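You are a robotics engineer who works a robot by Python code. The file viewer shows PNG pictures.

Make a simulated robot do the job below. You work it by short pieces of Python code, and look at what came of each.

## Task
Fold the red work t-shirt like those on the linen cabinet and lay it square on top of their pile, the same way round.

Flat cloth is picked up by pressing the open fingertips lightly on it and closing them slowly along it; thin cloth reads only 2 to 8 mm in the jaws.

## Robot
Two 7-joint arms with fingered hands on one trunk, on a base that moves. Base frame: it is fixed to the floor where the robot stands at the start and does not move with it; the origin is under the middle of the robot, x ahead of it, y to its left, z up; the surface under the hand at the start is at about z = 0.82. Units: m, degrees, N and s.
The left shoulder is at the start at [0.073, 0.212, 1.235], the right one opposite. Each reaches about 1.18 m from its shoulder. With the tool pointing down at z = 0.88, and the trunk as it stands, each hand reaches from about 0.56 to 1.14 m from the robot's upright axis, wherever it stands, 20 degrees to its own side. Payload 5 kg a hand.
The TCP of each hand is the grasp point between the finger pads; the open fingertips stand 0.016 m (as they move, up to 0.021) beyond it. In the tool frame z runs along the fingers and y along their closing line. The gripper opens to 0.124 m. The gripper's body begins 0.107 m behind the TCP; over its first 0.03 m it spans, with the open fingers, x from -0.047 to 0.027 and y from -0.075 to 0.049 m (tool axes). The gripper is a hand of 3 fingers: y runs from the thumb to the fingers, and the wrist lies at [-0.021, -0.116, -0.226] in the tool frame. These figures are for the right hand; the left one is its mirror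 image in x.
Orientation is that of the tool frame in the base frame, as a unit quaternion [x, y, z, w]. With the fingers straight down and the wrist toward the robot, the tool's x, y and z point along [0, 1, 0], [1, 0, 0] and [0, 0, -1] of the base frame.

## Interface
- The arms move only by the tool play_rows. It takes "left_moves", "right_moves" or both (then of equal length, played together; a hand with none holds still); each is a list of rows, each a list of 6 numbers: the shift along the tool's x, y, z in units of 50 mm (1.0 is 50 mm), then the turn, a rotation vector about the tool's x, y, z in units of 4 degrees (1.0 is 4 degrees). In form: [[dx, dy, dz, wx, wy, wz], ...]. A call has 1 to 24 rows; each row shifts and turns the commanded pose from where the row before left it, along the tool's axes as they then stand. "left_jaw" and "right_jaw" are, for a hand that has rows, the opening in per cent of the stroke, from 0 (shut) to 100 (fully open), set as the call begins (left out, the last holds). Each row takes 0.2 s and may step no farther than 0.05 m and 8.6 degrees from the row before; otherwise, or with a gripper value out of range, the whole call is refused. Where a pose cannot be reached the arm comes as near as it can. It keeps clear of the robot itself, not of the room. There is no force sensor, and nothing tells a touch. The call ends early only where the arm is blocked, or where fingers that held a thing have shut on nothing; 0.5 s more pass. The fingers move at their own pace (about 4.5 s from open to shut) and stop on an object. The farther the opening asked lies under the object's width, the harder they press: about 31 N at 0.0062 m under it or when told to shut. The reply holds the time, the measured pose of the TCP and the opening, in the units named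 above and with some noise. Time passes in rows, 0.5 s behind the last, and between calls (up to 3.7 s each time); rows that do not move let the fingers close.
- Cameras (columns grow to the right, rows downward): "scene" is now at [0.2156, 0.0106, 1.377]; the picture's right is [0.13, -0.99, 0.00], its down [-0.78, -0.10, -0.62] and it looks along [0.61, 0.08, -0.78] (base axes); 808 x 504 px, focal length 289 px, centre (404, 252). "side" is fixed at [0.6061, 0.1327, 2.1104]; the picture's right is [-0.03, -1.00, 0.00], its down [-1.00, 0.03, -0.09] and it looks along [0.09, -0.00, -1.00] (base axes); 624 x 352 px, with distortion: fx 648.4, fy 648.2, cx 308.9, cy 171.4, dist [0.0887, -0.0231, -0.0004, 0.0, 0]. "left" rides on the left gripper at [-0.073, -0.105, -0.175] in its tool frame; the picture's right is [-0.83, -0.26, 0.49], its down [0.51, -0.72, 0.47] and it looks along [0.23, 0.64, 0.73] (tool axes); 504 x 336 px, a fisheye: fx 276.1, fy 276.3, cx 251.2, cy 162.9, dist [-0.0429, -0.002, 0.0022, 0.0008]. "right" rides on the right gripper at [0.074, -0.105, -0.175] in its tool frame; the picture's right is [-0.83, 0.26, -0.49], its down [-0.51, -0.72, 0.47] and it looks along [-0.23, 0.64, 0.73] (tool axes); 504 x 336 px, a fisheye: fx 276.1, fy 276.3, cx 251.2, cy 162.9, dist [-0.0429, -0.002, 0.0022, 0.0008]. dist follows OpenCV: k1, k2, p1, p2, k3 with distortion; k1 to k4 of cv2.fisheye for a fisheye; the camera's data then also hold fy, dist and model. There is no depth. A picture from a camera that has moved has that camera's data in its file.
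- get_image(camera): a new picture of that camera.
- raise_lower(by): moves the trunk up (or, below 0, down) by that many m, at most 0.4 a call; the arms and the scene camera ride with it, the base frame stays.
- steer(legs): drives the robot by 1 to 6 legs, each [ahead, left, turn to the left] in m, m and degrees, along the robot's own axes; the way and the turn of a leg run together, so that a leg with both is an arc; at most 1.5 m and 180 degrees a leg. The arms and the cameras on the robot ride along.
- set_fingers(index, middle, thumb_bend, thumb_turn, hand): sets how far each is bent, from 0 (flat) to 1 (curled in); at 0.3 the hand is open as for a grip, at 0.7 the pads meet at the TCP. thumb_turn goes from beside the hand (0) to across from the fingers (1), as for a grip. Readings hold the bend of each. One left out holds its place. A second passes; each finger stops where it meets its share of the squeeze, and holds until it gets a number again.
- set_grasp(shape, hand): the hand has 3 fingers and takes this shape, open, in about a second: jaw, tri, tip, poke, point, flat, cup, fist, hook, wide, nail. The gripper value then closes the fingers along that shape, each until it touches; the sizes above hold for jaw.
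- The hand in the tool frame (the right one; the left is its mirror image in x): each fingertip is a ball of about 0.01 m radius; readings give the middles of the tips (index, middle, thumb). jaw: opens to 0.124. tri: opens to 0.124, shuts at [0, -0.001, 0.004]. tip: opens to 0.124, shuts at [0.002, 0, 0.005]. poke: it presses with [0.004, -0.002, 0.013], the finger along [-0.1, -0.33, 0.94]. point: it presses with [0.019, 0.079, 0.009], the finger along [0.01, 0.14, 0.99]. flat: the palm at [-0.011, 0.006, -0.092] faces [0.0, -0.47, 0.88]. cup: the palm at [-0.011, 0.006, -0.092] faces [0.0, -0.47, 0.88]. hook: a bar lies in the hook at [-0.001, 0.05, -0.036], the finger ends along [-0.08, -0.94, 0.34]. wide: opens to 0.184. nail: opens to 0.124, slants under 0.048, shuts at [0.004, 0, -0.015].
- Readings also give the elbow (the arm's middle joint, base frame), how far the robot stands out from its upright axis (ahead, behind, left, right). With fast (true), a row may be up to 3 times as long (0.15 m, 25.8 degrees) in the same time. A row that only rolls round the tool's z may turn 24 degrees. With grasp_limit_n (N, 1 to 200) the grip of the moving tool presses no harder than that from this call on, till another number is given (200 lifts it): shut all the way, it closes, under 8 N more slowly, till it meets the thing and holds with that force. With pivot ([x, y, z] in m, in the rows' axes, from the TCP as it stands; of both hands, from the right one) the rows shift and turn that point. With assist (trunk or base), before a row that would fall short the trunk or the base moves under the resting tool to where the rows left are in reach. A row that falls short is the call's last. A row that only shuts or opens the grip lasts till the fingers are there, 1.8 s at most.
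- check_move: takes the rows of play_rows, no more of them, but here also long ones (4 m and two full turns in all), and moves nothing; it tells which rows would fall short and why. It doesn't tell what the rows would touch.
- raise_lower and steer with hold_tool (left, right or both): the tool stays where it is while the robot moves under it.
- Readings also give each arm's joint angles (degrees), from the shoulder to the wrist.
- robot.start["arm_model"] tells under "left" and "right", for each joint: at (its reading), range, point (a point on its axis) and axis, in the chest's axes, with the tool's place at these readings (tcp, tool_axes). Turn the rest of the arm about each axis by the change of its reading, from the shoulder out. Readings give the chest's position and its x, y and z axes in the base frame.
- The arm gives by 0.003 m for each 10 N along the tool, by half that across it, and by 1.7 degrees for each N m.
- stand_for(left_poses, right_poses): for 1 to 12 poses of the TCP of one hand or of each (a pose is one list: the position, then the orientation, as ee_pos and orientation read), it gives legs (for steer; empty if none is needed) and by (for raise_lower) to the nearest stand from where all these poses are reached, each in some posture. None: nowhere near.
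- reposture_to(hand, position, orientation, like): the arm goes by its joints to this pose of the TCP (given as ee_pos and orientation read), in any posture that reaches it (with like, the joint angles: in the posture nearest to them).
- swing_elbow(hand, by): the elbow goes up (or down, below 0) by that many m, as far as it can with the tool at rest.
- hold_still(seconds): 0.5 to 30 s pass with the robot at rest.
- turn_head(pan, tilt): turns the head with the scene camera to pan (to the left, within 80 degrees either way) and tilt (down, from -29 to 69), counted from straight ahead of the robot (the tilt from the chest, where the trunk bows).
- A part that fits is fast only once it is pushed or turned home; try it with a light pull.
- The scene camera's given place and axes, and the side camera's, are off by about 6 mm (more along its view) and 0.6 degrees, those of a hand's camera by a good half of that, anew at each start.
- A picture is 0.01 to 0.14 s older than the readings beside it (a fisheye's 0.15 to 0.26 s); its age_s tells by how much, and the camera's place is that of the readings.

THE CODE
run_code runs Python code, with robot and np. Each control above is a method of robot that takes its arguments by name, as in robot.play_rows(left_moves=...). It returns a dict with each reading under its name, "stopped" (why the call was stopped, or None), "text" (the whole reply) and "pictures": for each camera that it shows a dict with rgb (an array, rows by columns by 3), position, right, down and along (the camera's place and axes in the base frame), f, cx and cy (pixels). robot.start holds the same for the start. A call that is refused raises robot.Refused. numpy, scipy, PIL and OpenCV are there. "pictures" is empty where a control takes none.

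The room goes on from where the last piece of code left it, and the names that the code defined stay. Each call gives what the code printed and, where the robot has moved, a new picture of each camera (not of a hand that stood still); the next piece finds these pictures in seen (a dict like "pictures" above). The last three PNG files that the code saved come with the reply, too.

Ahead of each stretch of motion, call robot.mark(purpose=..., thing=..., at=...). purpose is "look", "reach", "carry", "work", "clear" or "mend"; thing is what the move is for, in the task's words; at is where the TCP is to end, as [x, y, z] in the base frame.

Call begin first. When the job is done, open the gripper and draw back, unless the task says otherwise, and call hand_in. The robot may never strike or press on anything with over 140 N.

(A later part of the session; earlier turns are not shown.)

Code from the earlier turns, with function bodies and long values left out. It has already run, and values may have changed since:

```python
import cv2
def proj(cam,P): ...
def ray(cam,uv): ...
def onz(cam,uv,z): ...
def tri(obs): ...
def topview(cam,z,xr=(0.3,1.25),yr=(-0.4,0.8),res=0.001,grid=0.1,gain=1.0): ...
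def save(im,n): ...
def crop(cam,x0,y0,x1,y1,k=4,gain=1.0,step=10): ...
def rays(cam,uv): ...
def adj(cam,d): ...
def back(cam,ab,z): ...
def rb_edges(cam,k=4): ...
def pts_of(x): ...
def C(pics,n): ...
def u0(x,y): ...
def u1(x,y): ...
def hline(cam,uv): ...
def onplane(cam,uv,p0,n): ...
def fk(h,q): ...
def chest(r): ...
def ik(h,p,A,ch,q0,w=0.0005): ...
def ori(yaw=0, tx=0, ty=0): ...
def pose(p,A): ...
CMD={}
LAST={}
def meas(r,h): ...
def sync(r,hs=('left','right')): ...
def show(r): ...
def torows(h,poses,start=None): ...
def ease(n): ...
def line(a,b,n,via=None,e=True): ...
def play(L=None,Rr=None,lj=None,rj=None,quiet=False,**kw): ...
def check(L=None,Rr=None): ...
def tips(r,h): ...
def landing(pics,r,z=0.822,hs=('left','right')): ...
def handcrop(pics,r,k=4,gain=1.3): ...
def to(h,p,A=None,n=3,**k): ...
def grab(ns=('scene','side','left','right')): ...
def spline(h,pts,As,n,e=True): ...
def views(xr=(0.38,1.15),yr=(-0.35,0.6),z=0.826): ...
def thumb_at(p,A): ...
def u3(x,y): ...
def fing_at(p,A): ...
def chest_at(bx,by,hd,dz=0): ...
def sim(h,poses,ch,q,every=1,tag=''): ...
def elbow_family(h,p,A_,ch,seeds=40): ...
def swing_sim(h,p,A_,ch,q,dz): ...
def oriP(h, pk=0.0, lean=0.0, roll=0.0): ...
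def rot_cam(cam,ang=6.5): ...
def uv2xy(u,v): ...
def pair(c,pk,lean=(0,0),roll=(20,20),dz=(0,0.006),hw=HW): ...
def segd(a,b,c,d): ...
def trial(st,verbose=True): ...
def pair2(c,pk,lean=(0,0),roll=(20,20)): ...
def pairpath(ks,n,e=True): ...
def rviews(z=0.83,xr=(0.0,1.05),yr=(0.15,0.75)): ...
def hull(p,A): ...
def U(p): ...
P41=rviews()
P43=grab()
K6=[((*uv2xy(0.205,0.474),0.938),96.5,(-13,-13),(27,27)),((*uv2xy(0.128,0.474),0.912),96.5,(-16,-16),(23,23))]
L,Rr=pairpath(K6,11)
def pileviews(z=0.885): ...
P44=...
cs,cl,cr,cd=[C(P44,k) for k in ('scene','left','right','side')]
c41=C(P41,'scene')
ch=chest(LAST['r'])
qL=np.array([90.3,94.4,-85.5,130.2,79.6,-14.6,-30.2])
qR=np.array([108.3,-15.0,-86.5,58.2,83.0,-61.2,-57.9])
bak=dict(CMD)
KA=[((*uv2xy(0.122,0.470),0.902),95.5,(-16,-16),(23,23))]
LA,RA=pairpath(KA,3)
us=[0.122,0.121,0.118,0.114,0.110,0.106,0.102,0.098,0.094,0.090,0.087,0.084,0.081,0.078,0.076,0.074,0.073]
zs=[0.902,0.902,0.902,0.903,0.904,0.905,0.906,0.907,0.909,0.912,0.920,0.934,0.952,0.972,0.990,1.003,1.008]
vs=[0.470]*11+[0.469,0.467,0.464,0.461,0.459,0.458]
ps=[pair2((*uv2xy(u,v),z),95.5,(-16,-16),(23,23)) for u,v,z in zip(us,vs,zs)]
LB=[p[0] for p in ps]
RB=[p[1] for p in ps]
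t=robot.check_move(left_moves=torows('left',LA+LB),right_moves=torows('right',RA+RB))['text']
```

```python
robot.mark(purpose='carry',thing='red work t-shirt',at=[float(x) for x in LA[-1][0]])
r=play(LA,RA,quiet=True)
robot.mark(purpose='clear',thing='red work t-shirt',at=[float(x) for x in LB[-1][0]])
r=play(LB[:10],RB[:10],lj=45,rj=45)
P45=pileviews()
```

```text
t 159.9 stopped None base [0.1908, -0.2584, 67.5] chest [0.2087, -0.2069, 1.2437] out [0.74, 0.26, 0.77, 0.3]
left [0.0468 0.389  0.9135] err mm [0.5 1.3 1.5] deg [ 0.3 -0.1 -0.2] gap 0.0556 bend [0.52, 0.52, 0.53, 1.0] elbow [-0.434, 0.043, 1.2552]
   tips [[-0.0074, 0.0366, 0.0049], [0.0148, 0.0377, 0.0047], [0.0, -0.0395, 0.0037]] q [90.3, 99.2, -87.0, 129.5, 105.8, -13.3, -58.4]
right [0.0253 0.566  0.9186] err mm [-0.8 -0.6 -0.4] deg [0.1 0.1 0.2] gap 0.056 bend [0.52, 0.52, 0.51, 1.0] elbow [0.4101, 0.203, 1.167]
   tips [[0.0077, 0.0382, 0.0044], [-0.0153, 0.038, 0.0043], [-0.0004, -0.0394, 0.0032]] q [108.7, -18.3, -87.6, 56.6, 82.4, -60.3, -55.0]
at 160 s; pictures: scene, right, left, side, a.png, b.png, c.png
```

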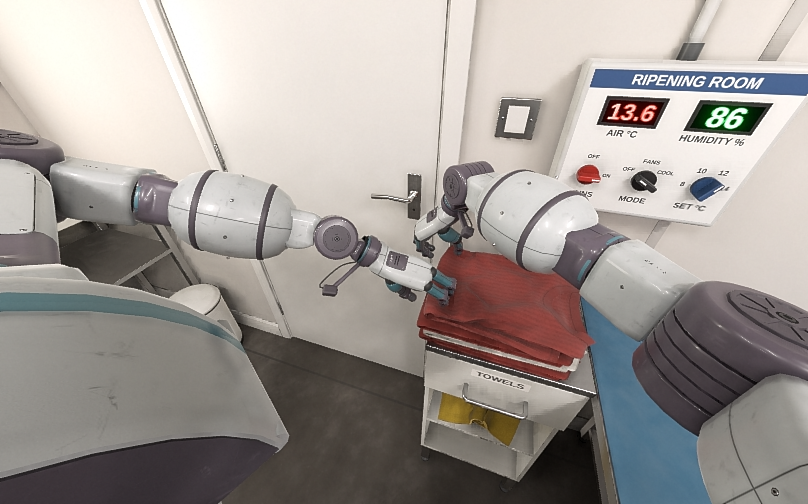

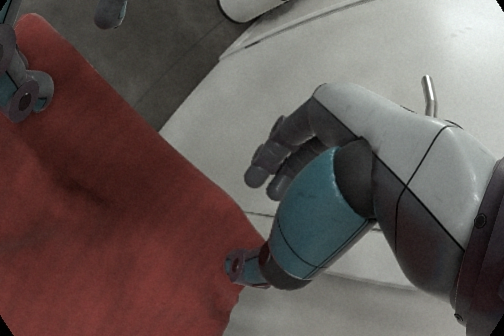

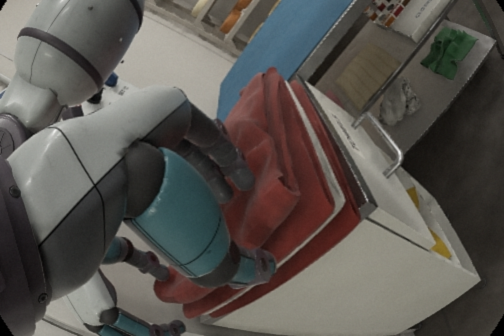

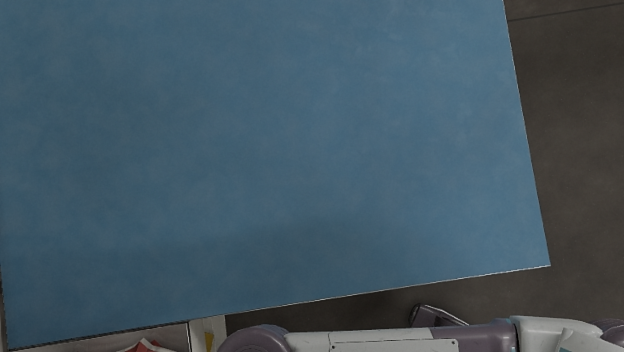

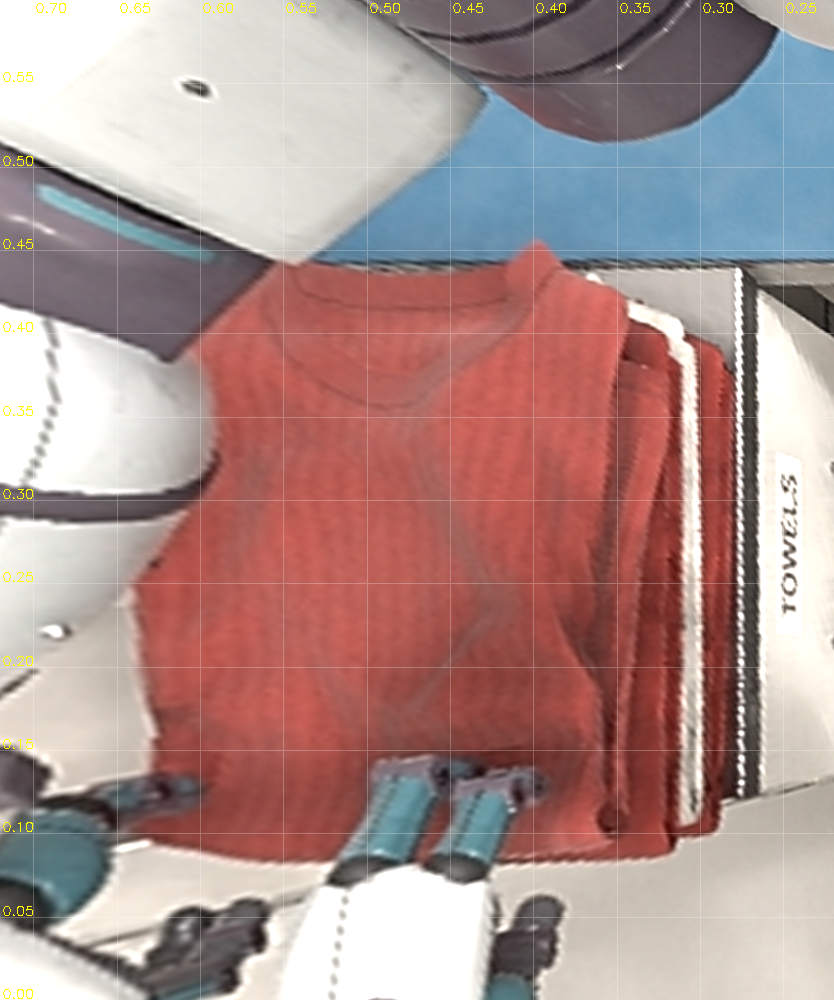

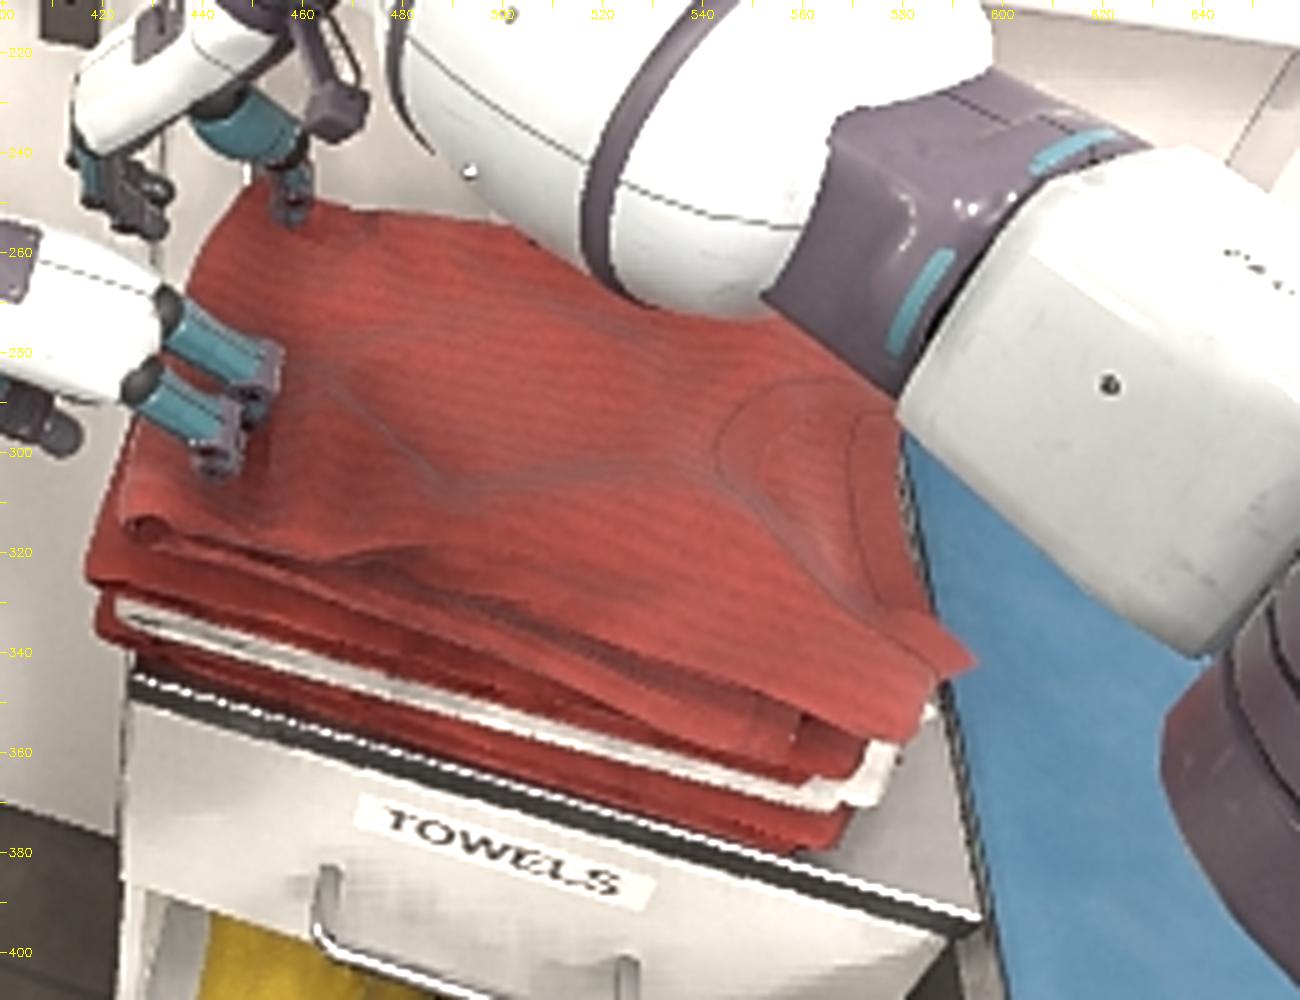

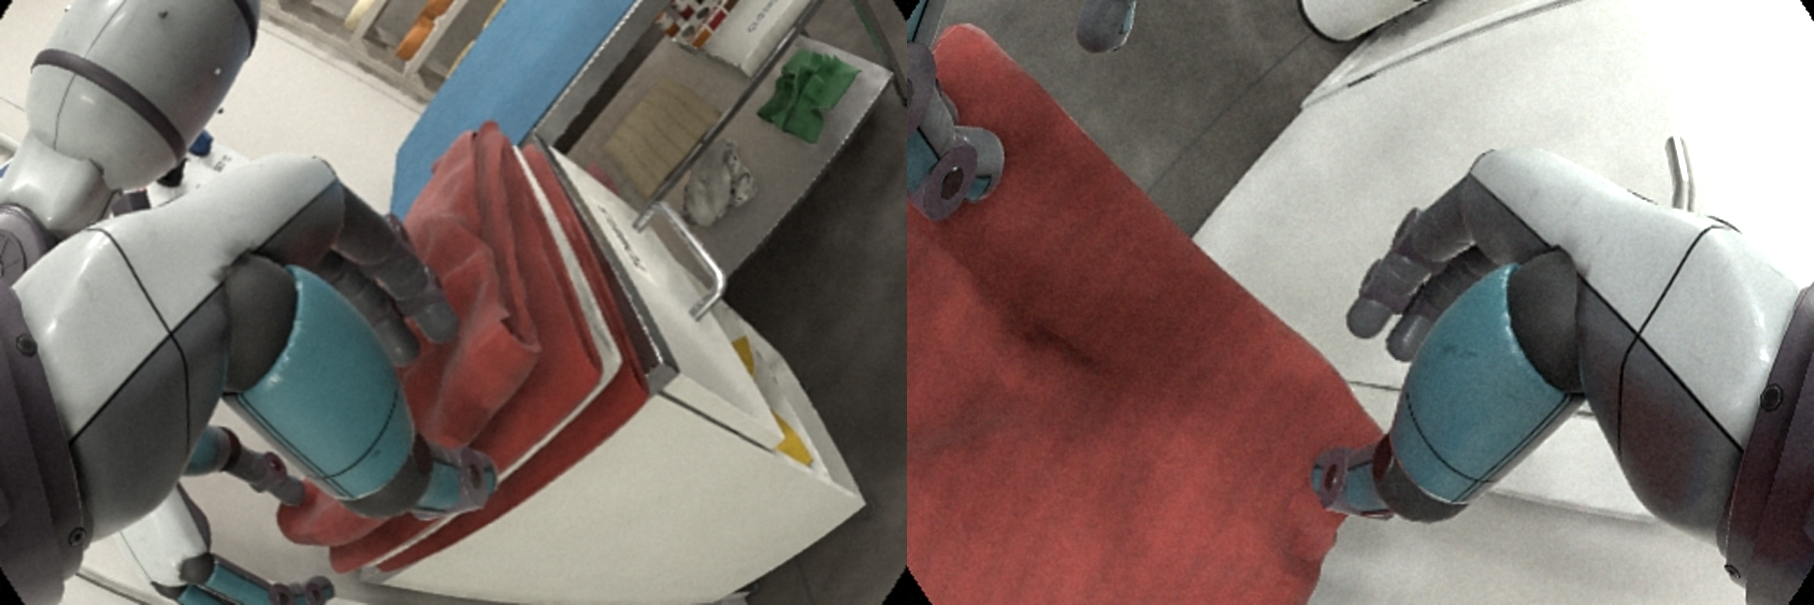

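```python
ch=chest(LAST['r'])
qL=np.array([90.3,99.2,-87.0,129.5,105.8,-13.3,-58.4]);qR=np.array([108.7,-18.3,-87.6,56.6,82.4,-60.3,-55.0])
def pu(u,v,z): return np.array([*uv2xy(u,v),z])
Rr=spline('right',[pu(0.095,0.548,0.99),pu(0.19,0.48,1.05),pu(0.37,0.35,1.06),pu(0.56,0.21,1.04)],[oriP('right',95,-14,23),oriP('right',90,-10,25),oriP('right',80,-5,25),oriP('right',68,0,25)],20)
L=spline('left',[pu(0.078,0.378,0.965),pu(0.055,0.372,1.01),pu(0.025,0.366,1.035),pu(-0.005,0.36,1.045)],[oriP('left',96,-14,23),oriP('left',97,-11,22),oriP('left',99,-8,21),oriP('left',101,-5,20)],20)
sim('left',L,ch,qL,every=4);sim('right',Rr,ch,qR,every=2)
for q in Rr[::2]:
    H=hull(*q);w=q[0]+q[1]@np.array([-0.021,-0.116,-0.226]);print(U(q[0]),'hull u max %.3f v max %.3f'%(H[:,0].max(),H[H[:,2]>1.075,1].max() if (H[:,2]>1.075).any() else 0),'wrist',U(w))
t=robot.check_move(left_moves=torows('left',L),right_moves=torows('right',Rr))['text'];print(t)
print(np.abs(np.linalg.norm(np.array(torows('right',Rr))[:,:3],axis=1)).max())
```

```text
l [0.04  0.386 0.944] [ 91. 101. -83. 131. 103. -17. -53.] 0.0002 elb [-0.44  0.03  1.26] wr [-0.12  0.3   1.12]
 l [0.025 0.381 0.989] [ 93. 104. -79. 133. 104. -25. -49.] 0.0001 elb [-0.44  0.    1.28] wr [-0.13  0.3   1.18]
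 l [-0.002  0.371  1.025] [ 95. 108. -74. 134. 106. -32. -48.] 0.0 elb [-0.45 -0.02  1.29] wr [-0.14  0.29  1.22]
 l [-0.029  0.363  1.04 ] [ 96. 111. -72. 134. 108. -36. -47.] 0.0002 elb [-0.45 -0.05  1.3 ] wr [-0.16  0.28  1.24]
 l [-0.046  0.357  1.045] [ 96. 113. -71. 134. 108. -39. -47.] 0.0001 elb [-0.45 -0.06  1.3 ] wr [-0.17  0.28  1.25]
 r [0.023 0.566 0.937] [110. -18. -87.  57.  83. -61. -54.] 0.0001 elb [0.41 0.2  1.18] wr [0.08 0.5  1.18]
 r [0.022 0.563 0.961] [111. -18. -86.  58.  84. -62. -53.] 0.0002 elb [0.42 0.21 1.19] wr [0.08 0.5  1.2 ]
 r [0.033 0.555 0.991] [113. -15. -84.  62.  84. -63. -51.] 0.0001 elb [0.44 0.21 1.2 ] wr [0.1  0.49 1.23]
 r [0.068 0.535 1.024] [114.  -9. -83.  72.  84. -63. -45.] 0.0001 elb [0.49 0.2  1.21] wr [0.14 0.47 1.26]
 r [0.134 0.498 1.05 ] [115.   2. -81.  86.  83. -63. -39.] 0.0001 elb [0.58 0.18 1.22] wr [0.21 0.42 1.28]
 r [0.227 0.447 1.061] [115.  15. -80. 100.  81. -63. -32.] 0.0 elb [0.68 0.13 1.22] wr [0.31 0.36 1.29]
 r [0.325 0.391 1.06 ] [113.  29. -78. 112.  81. -62. -28.] 0.0001 elb [0.76 0.05 1.2 ] wr [0.41 0.3  1.28]
 r [0.412 0.341 1.054] [110.  42. -76. 120.  81. -60. -28.] 0.0001 elb [ 0.83 -0.04  1.19] wr [0.49 0.24 1.27]
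 r [0.482 0.301 1.046] [108.  53. -75. 125.  83. -57. -30.] 0.0001 elb [ 0.86 -0.12  1.19] wr [0.56 0.19 1.26]
 r [0.533 0.272 1.04 ] [106.  61. -74. 127.  86. -55. -33.] 0.0001 elb [ 0.88 -0.19  1.19] wr [0.61 0.16 1.25]
[0.089 0.56  0.927] hull u max 0.139 v max 0.552 wrist [0.14  0.49  1.167]
[0.086 0.559 0.948] hull u max 0.137 v max 0.559 wrist [0.14  0.489 1.187]
[0.089 0.554 0.975] hull u max 0.139 v max 0.557 wrist [0.145 0.483 1.214]
[0.108 0.538 1.007] hull u max 0.159 v max 0.546 wrist [0.169 0.464 1.244]
[0.156 0.504 1.038] hull u max 0.206 v max 0.528 wrist [0.221 0.423 1.271]
[0.231 0.451 1.057] hull u max 0.286 v max 0.488 wrist [0.3   0.362 1.286]
[0.322 0.385 1.062] hull u max 0.382 v max 0.426 wrist [0.393 0.288 1.287]
[0.41  0.321 1.057] hull u max 0.472 v max 0.366 wrist [0.48  0.215 1.278]
[0.483 0.267 1.05 ] hull u max 0.547 v max 0.316 wrist [0.551 0.153 1.267]
[0.539 0.226 1.043] hull u max 0.603 v max 0.272 wrist [0.605 0.105 1.258]
every row is in reach
left fingertips at the last pose, as now bent (base frame): [[-0.007, 0.36, 1.042], [-0.011, 0.381, 1.05], [-0.083, 0.352, 1.039]]
right fingertips at the last pose, as now bent (base frame): [[0.494, 0.281, 1.031], [0.502, 0.3, 1.041], [0.568, 0.258, 1.037]]
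1.146831441936069
at 162 s; pictures: scene, side
```

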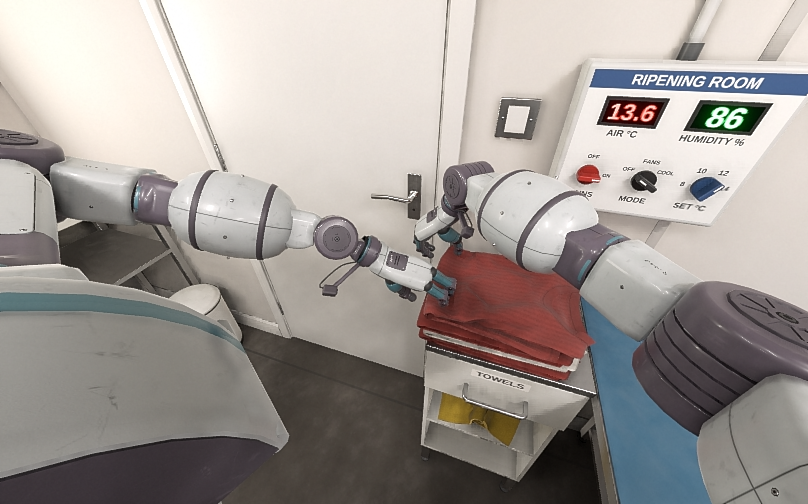

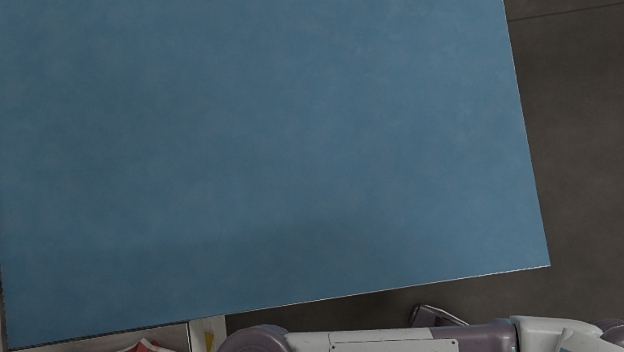

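```python
Rr=spline('right',[pu(0.095,0.548,0.99),pu(0.19,0.48,1.05),pu(0.36,0.355,1.06),pu(0.54,0.225,1.045)],[oriP('right',95,-14,23),oriP('right',90,-10,25),oriP('right',80,-5,25),oriP('right',68,0,25)],24)
L=spline('left',[pu(0.078,0.378,0.965),pu(0.055,0.372,1.01),pu(0.025,0.366,1.035),pu(-0.005,0.36,1.045)],[oriP('left',96,-14,23),oriP('left',97,-11,22),oriP('left',99,-8,21),oriP('left',101,-5,20)],24)
print(np.linalg.norm(np.array(torows('right',Rr))[:,:3],axis=1).max())
robot.mark(purpose='clear',thing='red work t-shirt',at=[float(x) for x in Rr[-1][0]])
r=play(L,Rr,lj=100,rj=100)
P46=pileviews()
```

```text
0.9009481126268217
t 167.6 stopped None base [0.1908, -0.2583, 67.5] chest [0.2085, -0.2059, 1.2427] out [0.66, 0.26, 0.75, 0.68]
left [-0.0459  0.3588  1.0461] err mm [-0.2  1.7  1.1] deg [ 0.1 -0.   0.1] gap 0.1229 bend [0.32, 0.3, 0.3, 0.97] elbow [-0.4532, -0.06, 1.2951]
   tips [[-0.0091, 0.0666, 0.0048], [0.0155, 0.0727, 0.0053], [0.0003, -0.0733, 0.0015]] q [97.7, 112.4, -72.2, 133.9, 107.8, -39.6, -46.5]
right [0.5099 0.2847 1.045 ] err mm [-1.2  0.   0. ] deg [-0.2  0.1 -0. ] gap 0.1166 bend [0.31, 0.3, 0.34, 0.97] elbow [0.8771, -0.1611, 1.204]
   tips [[0.0085, 0.0689, 0.0055], [-0.0153, 0.0724, 0.0049], [0.0011, -0.0724, 0.0024]] q [110.2, 58.0, -77.7, 126.7, 84.6, -53.9, -29.3]
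at 168 s; pictures: scene, right, left, side, a.png, b.png, c.png
```

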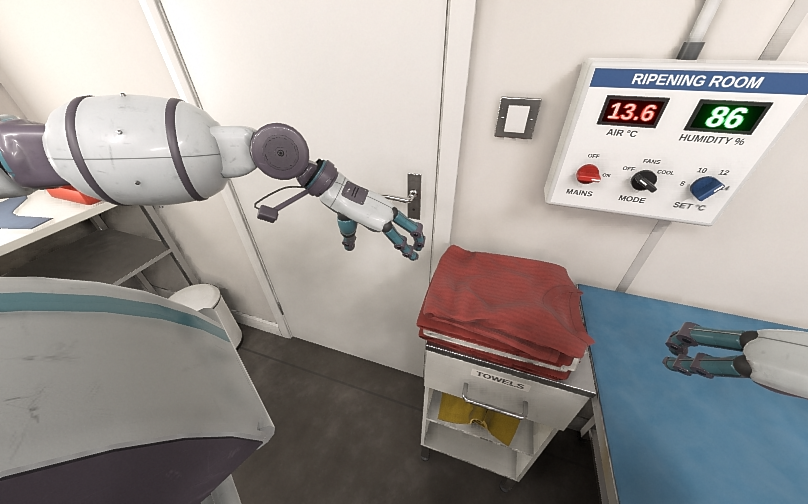

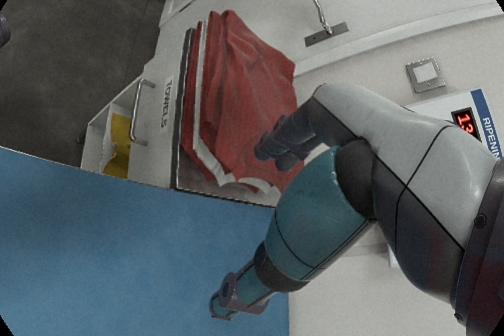

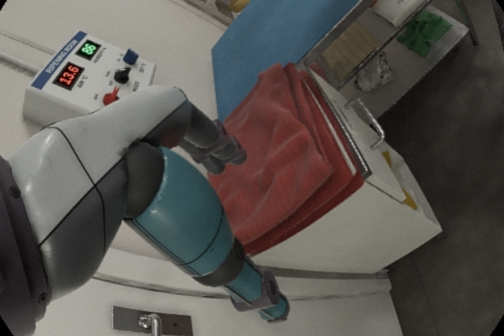

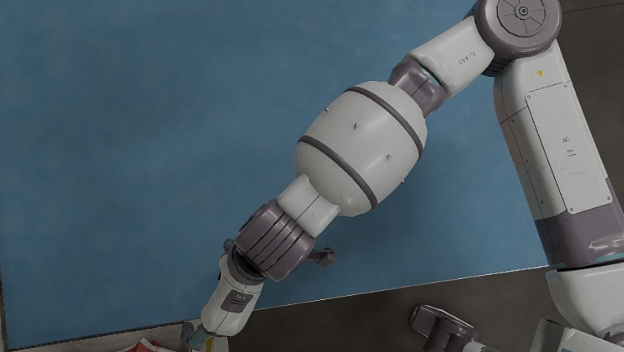

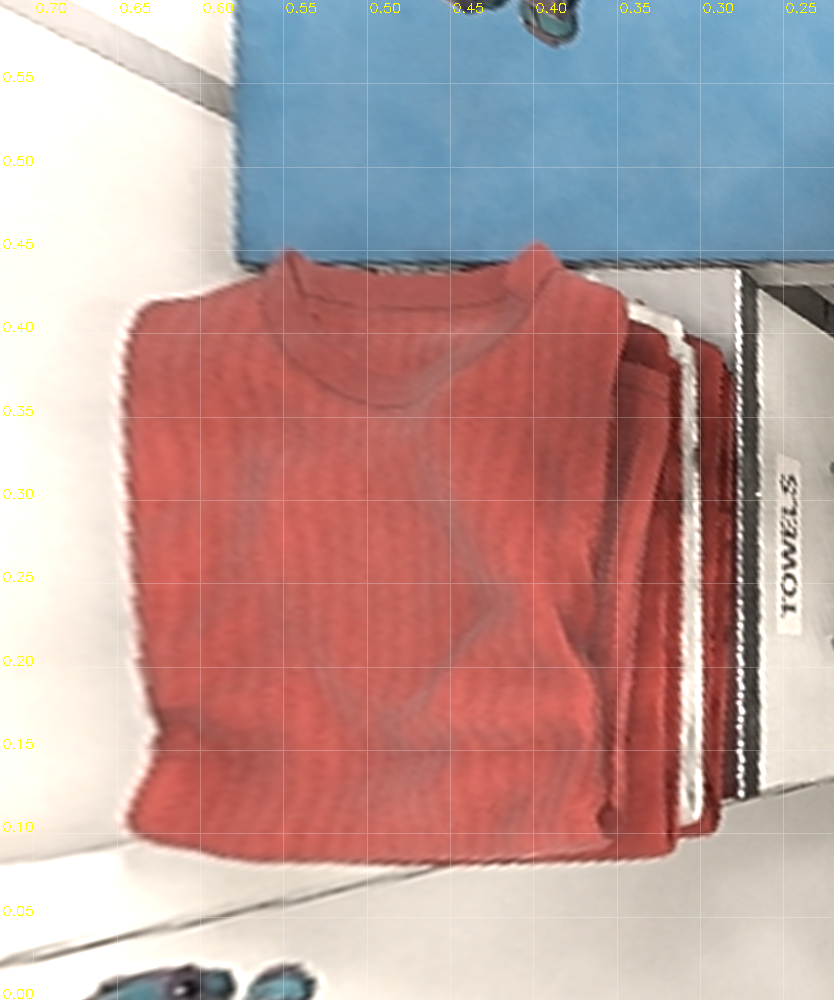

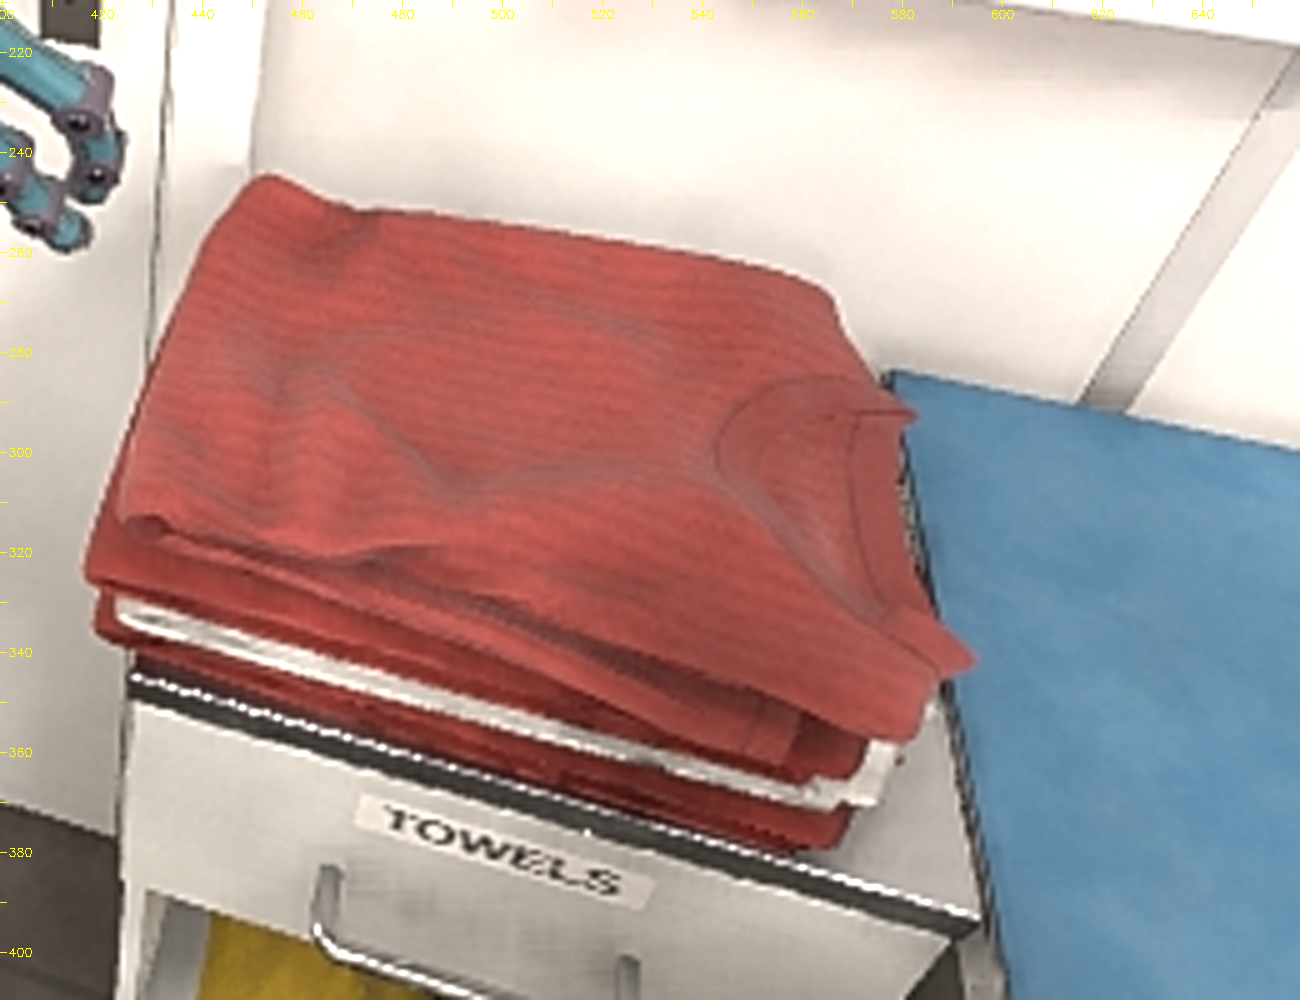

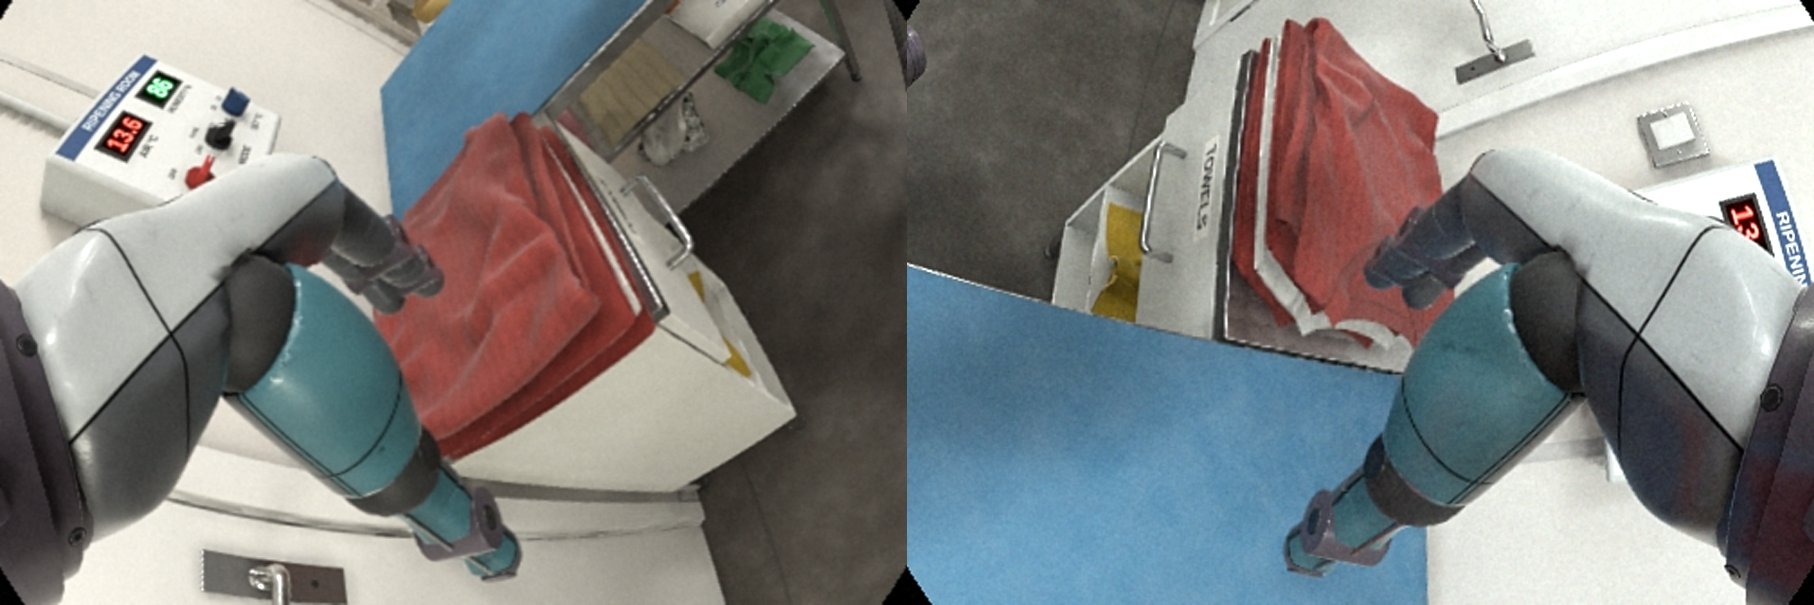

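```python
P47=grab()
save(crop(P47['right'],165,0,325,210,k=6,gain=1.7),'a.png')
save(crop(P47['left'],190,50,380,270,k=5,gain=1.7),'b.png')
save(crop(P47['scene'],410,235,610,385,k=7,gain=1.2),'c.png')
```

```text
at 170 s; pictures: a.png, b.png, c.png
```

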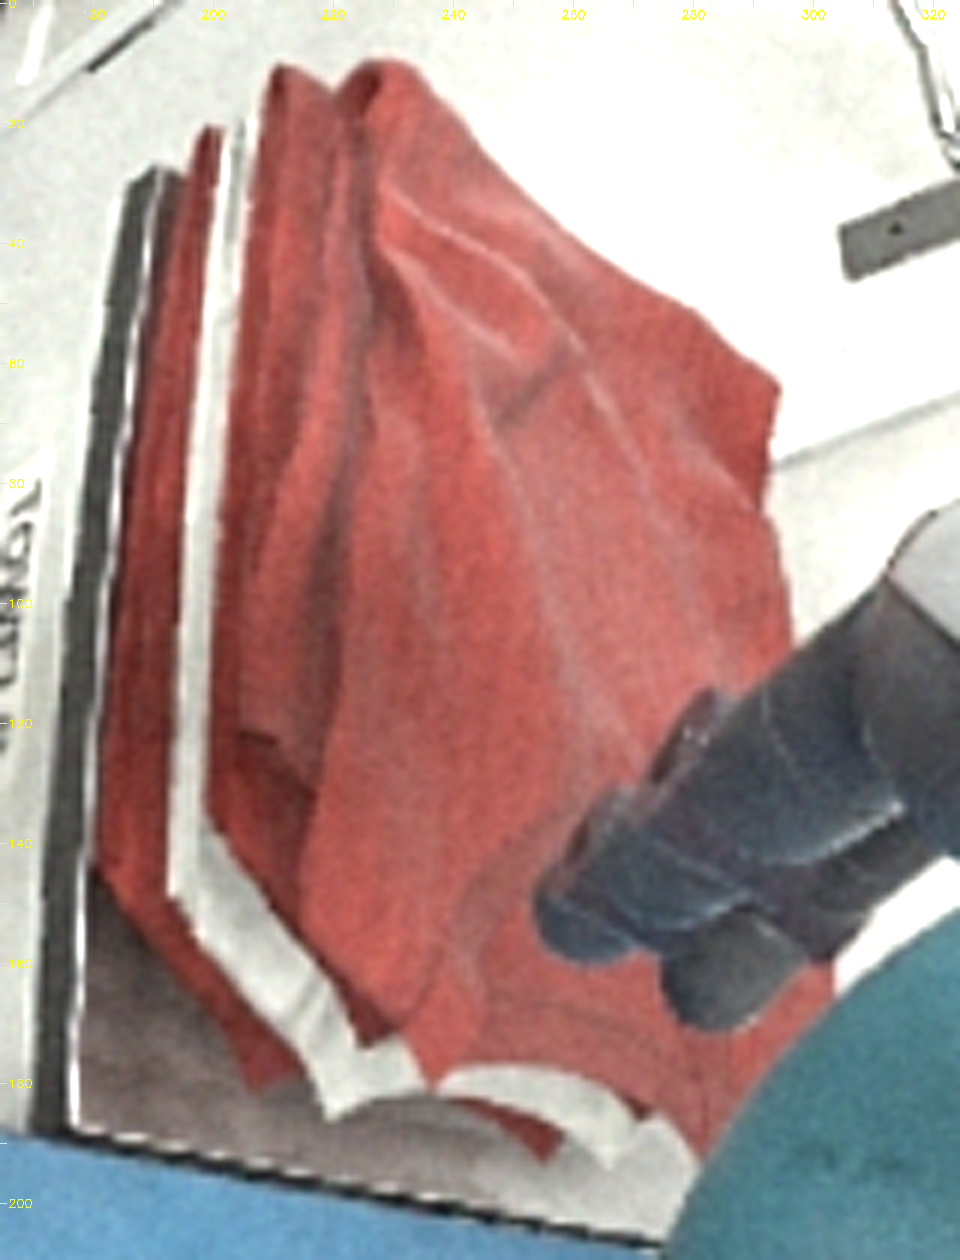

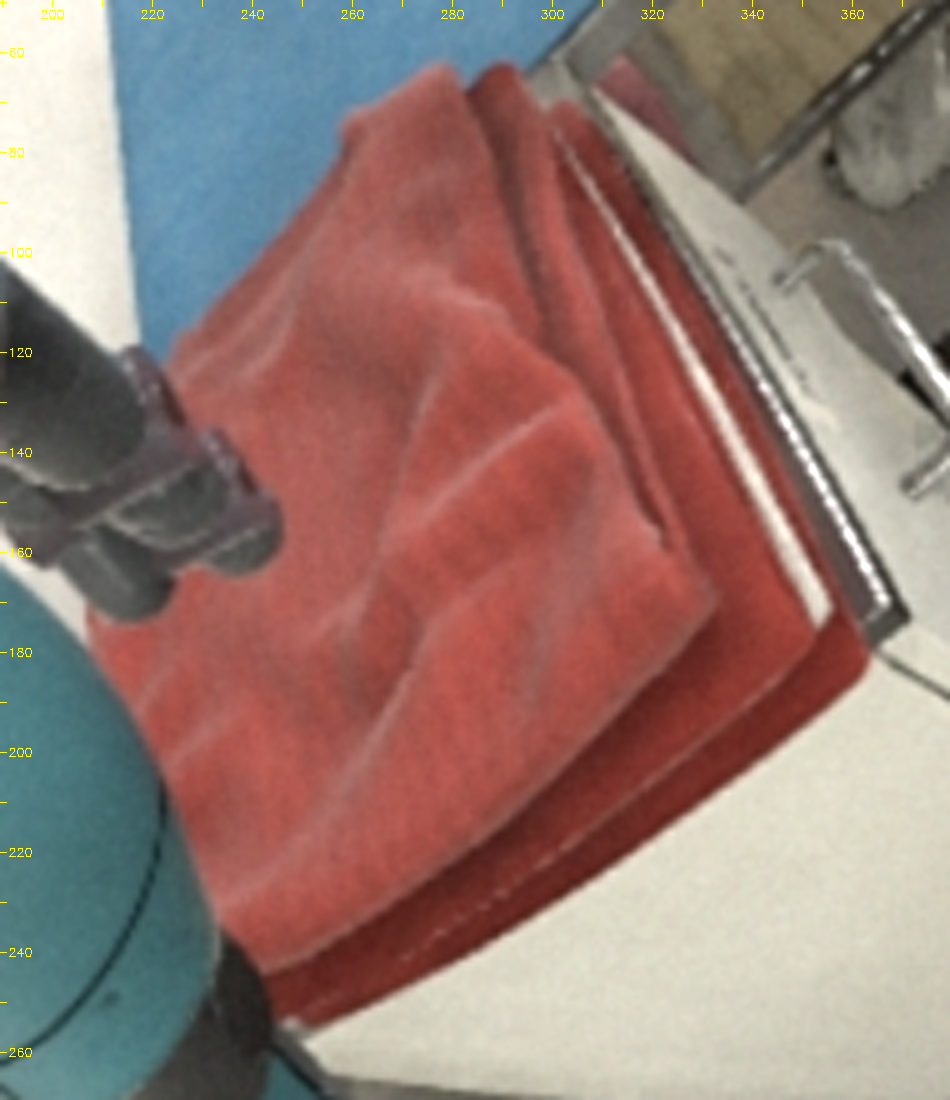

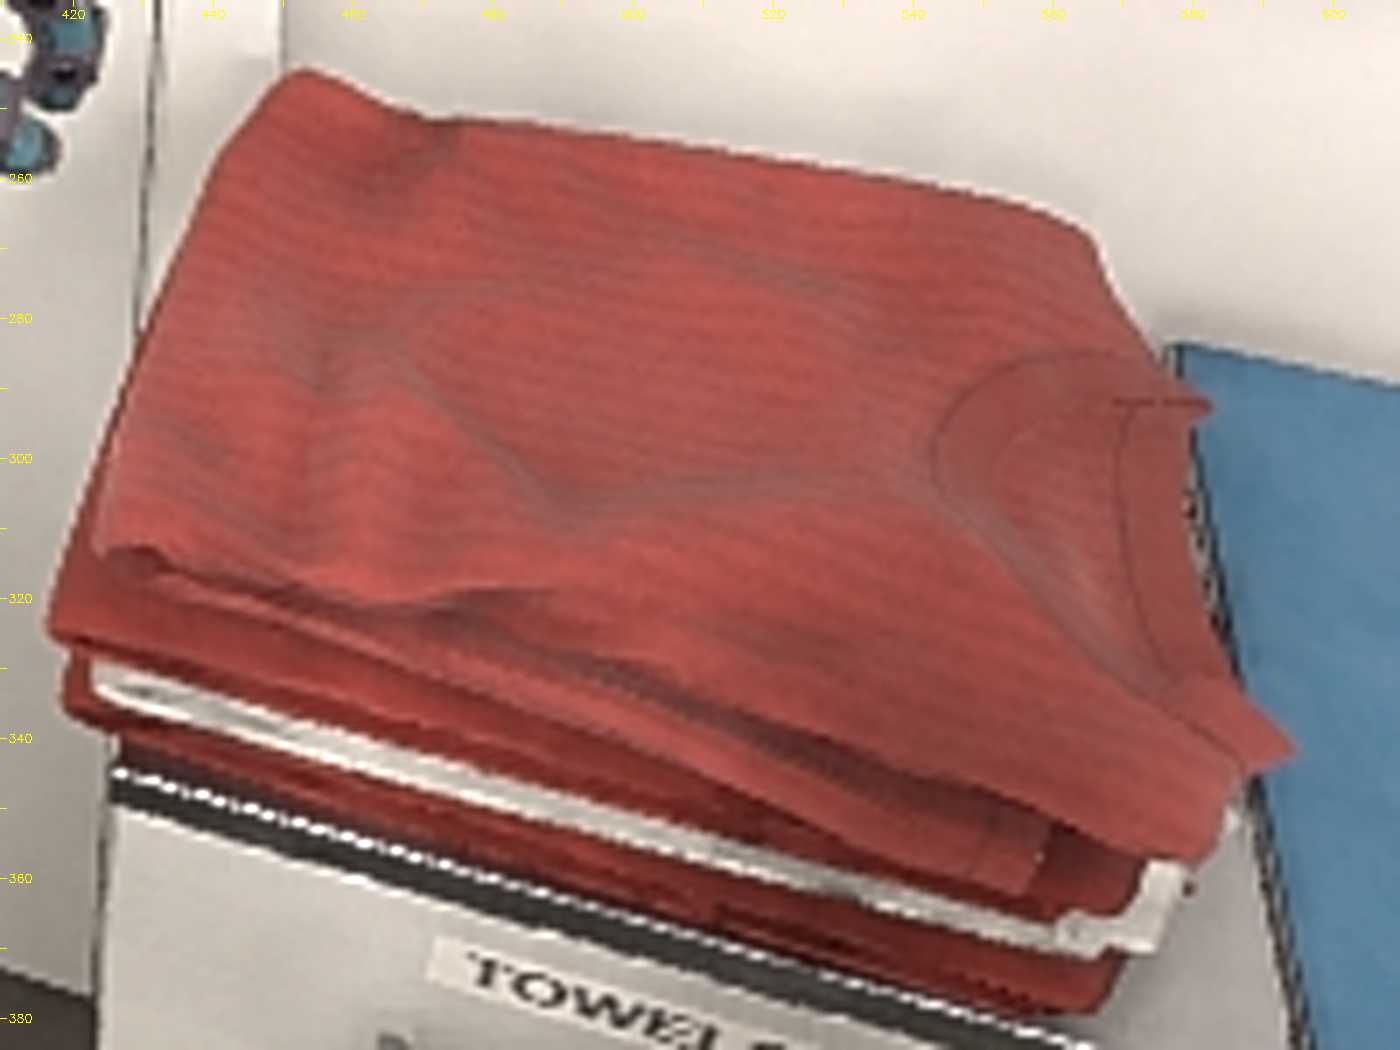

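```python
cs,cl,cr=[C(P47,k) for k in ('scene','left','right')]
res={}
for nm,o in [('MY crease near',[(cs,(424,314)),(cl,(332,169)),(cr,(225,11))]),('MY crease far',[(cs,(453,244.5)),(cr,(294,63))]),('MY far dent',[(cs,(473,252)),(cr,(291,85))]),('MY collar near',[(cs,(594.5,342)),(cr,(236.5,181))]),('MY shoulder near',[(cs,(581,358)),(cr,(215,153)),(cl,(279,62))]),('MY hem near',[(cs,(556,362)),(cr,(205,121.5))]),('MY hump',[(cs,(491,306)),(cr,(250,59))]),('MY neck low',[(cs,(542.5,300)),(cr,(262,136))]),
             ('PILE crease near',[(cs,(417,325)),(cl,(352,178)),(cr,(211,11))]),('PILE shoulder near',[(cs,(570,365)),(cr,(200,136))]),('PILE collar near',[(cs,(586,353)),(cr,(225.5,174))])]:
    p,e=tri(o);res[nm]=p;print(nm,U(p),np.round(e,1))
for z in (0.875,0.89,0.9): print(z,'far shoulder',U(onz(cs,(565.5,268),z)),'far mid',U(onz(cs,(510,254.5),z)),'far tip',U(onz(cs,(582.5,292.5),z)))
# knobs unchanged?
save(np.vstack([cv2.resize(P43['scene']['rgb'][90:225,550:790],None,fx=4,fy=4,interpolation=cv2.INTER_CUBIC),cv2.resize(P47['scene']['rgb'][90:225,550:790],None,fx=4,fy=4,interpolation=cv2.INTER_CUBIC)]),'a.png')
```

```text
MY crease near [0.097 0.345 0.898] [1.1 1.5 0.6]
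MY crease far [0.113 0.582 0.929] [0.  0.1]
MY far dent [0.169 0.593 0.907] [0.3 0.4]
MY collar near [0.454 0.394 0.887] [0.1 0.2]
MY shoulder near [0.42  0.35  0.886] [3.2 3.2 3.5]
MY hem near [0.374 0.317 0.889] [0.2 0.3]
MY hump [0.236 0.379 0.935] [0. 0.]
MY neck low [0.351 0.471 0.895] [1.6 2. ]
PILE crease near [0.085 0.333 0.869] [1.2 2.6 0.9]
PILE shoulder near [0.399 0.316 0.887] [1.9 2.4]
PILE collar near [0.442 0.377 0.873] [2.1 2.6]
0.875 far shoulder [0.423 0.647 0.875] far mid [0.273 0.661 0.875] far tip [0.455 0.558 0.875]
0.89 far shoulder [0.417 0.627 0.89 ] far mid [0.271 0.64  0.89 ] far tip [0.448 0.54  0.89 ]
0.9 far shoulder [0.412 0.613 0.9  ] far mid [0.27  0.626 0.9  ] far tip [0.443 0.528 0.9  ]
at 170 s; pictures: a.png
```

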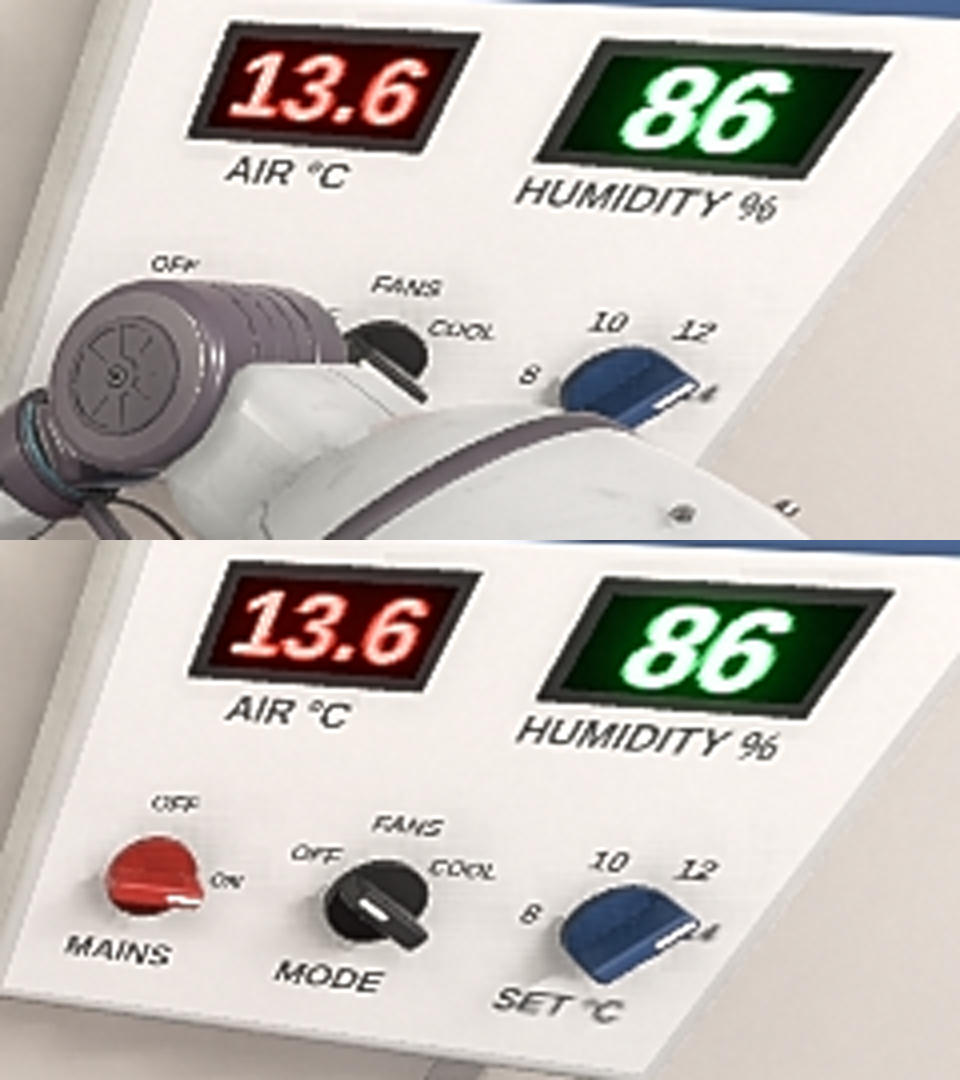

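```python
cl5,cr5,cs5=[C(P45,k) for k in ('left','right','scene')]
for nm,o in [('near edge A',[(cs,(465,320.5)),(cl,(303,127)),(cr,(228,40))]),('near edge B',[(cs,(488,318.5)),(cl,(290,112)),(cr,(240,58))]),('loop top',[(cs,(431,313)),(cl,(321,155)),(cr,(228,13))])]:
    p,e=tri(o);print(nm,U(p),np.round(e,1))
# overlay height ladders on the views
def P3(u,v,z): return np.array([*uv2xy(u,v),z])
def ladder(cam,box,k,gain,pts):
    x0,y0,x1,y1=box
    im=crop(cam,x0,y0,x1,y1,k=k,gain=gain).copy()
    for (u,v) in pts:
        for z,col in ((0.865,(255,255,255)),(0.885,(0,255,0)),(0.905,(0,255,255)),(0.925,(255,255,0)),(0.945,(0,0,255))):
            q=np.ravel(proj(cam,P3(u,v,z)));cv2.circle(im,(int((q[0]-x0+.5)*k),int((q[1]-y0+.5)*k)),3,col,-1)
    return im
pts=[(0.10,0.35),(0.17,0.355),(0.22,0.37),(0.28,0.36),(0.11,0.47),(0.11,0.595)]
save(ladder(cl5,(140,55,360,320),4,1.7,pts),'a.png')
save(ladder(cr,(165,0,325,210),5,1.7,pts),'b.png')
save(ladder(cs,(410,235,610,385),6,1.2,pts),'c.png')
```

```text
near edge A [0.187 0.354 0.904] [2.1 4.  1.4]
near edge B [0.232 0.367 0.915] [2.6 1.7 2.9]
loop top [0.115 0.343 0.911] [1.4 3.3 0.7]
at 170 s; pictures: a.png, b.png, c.png
```

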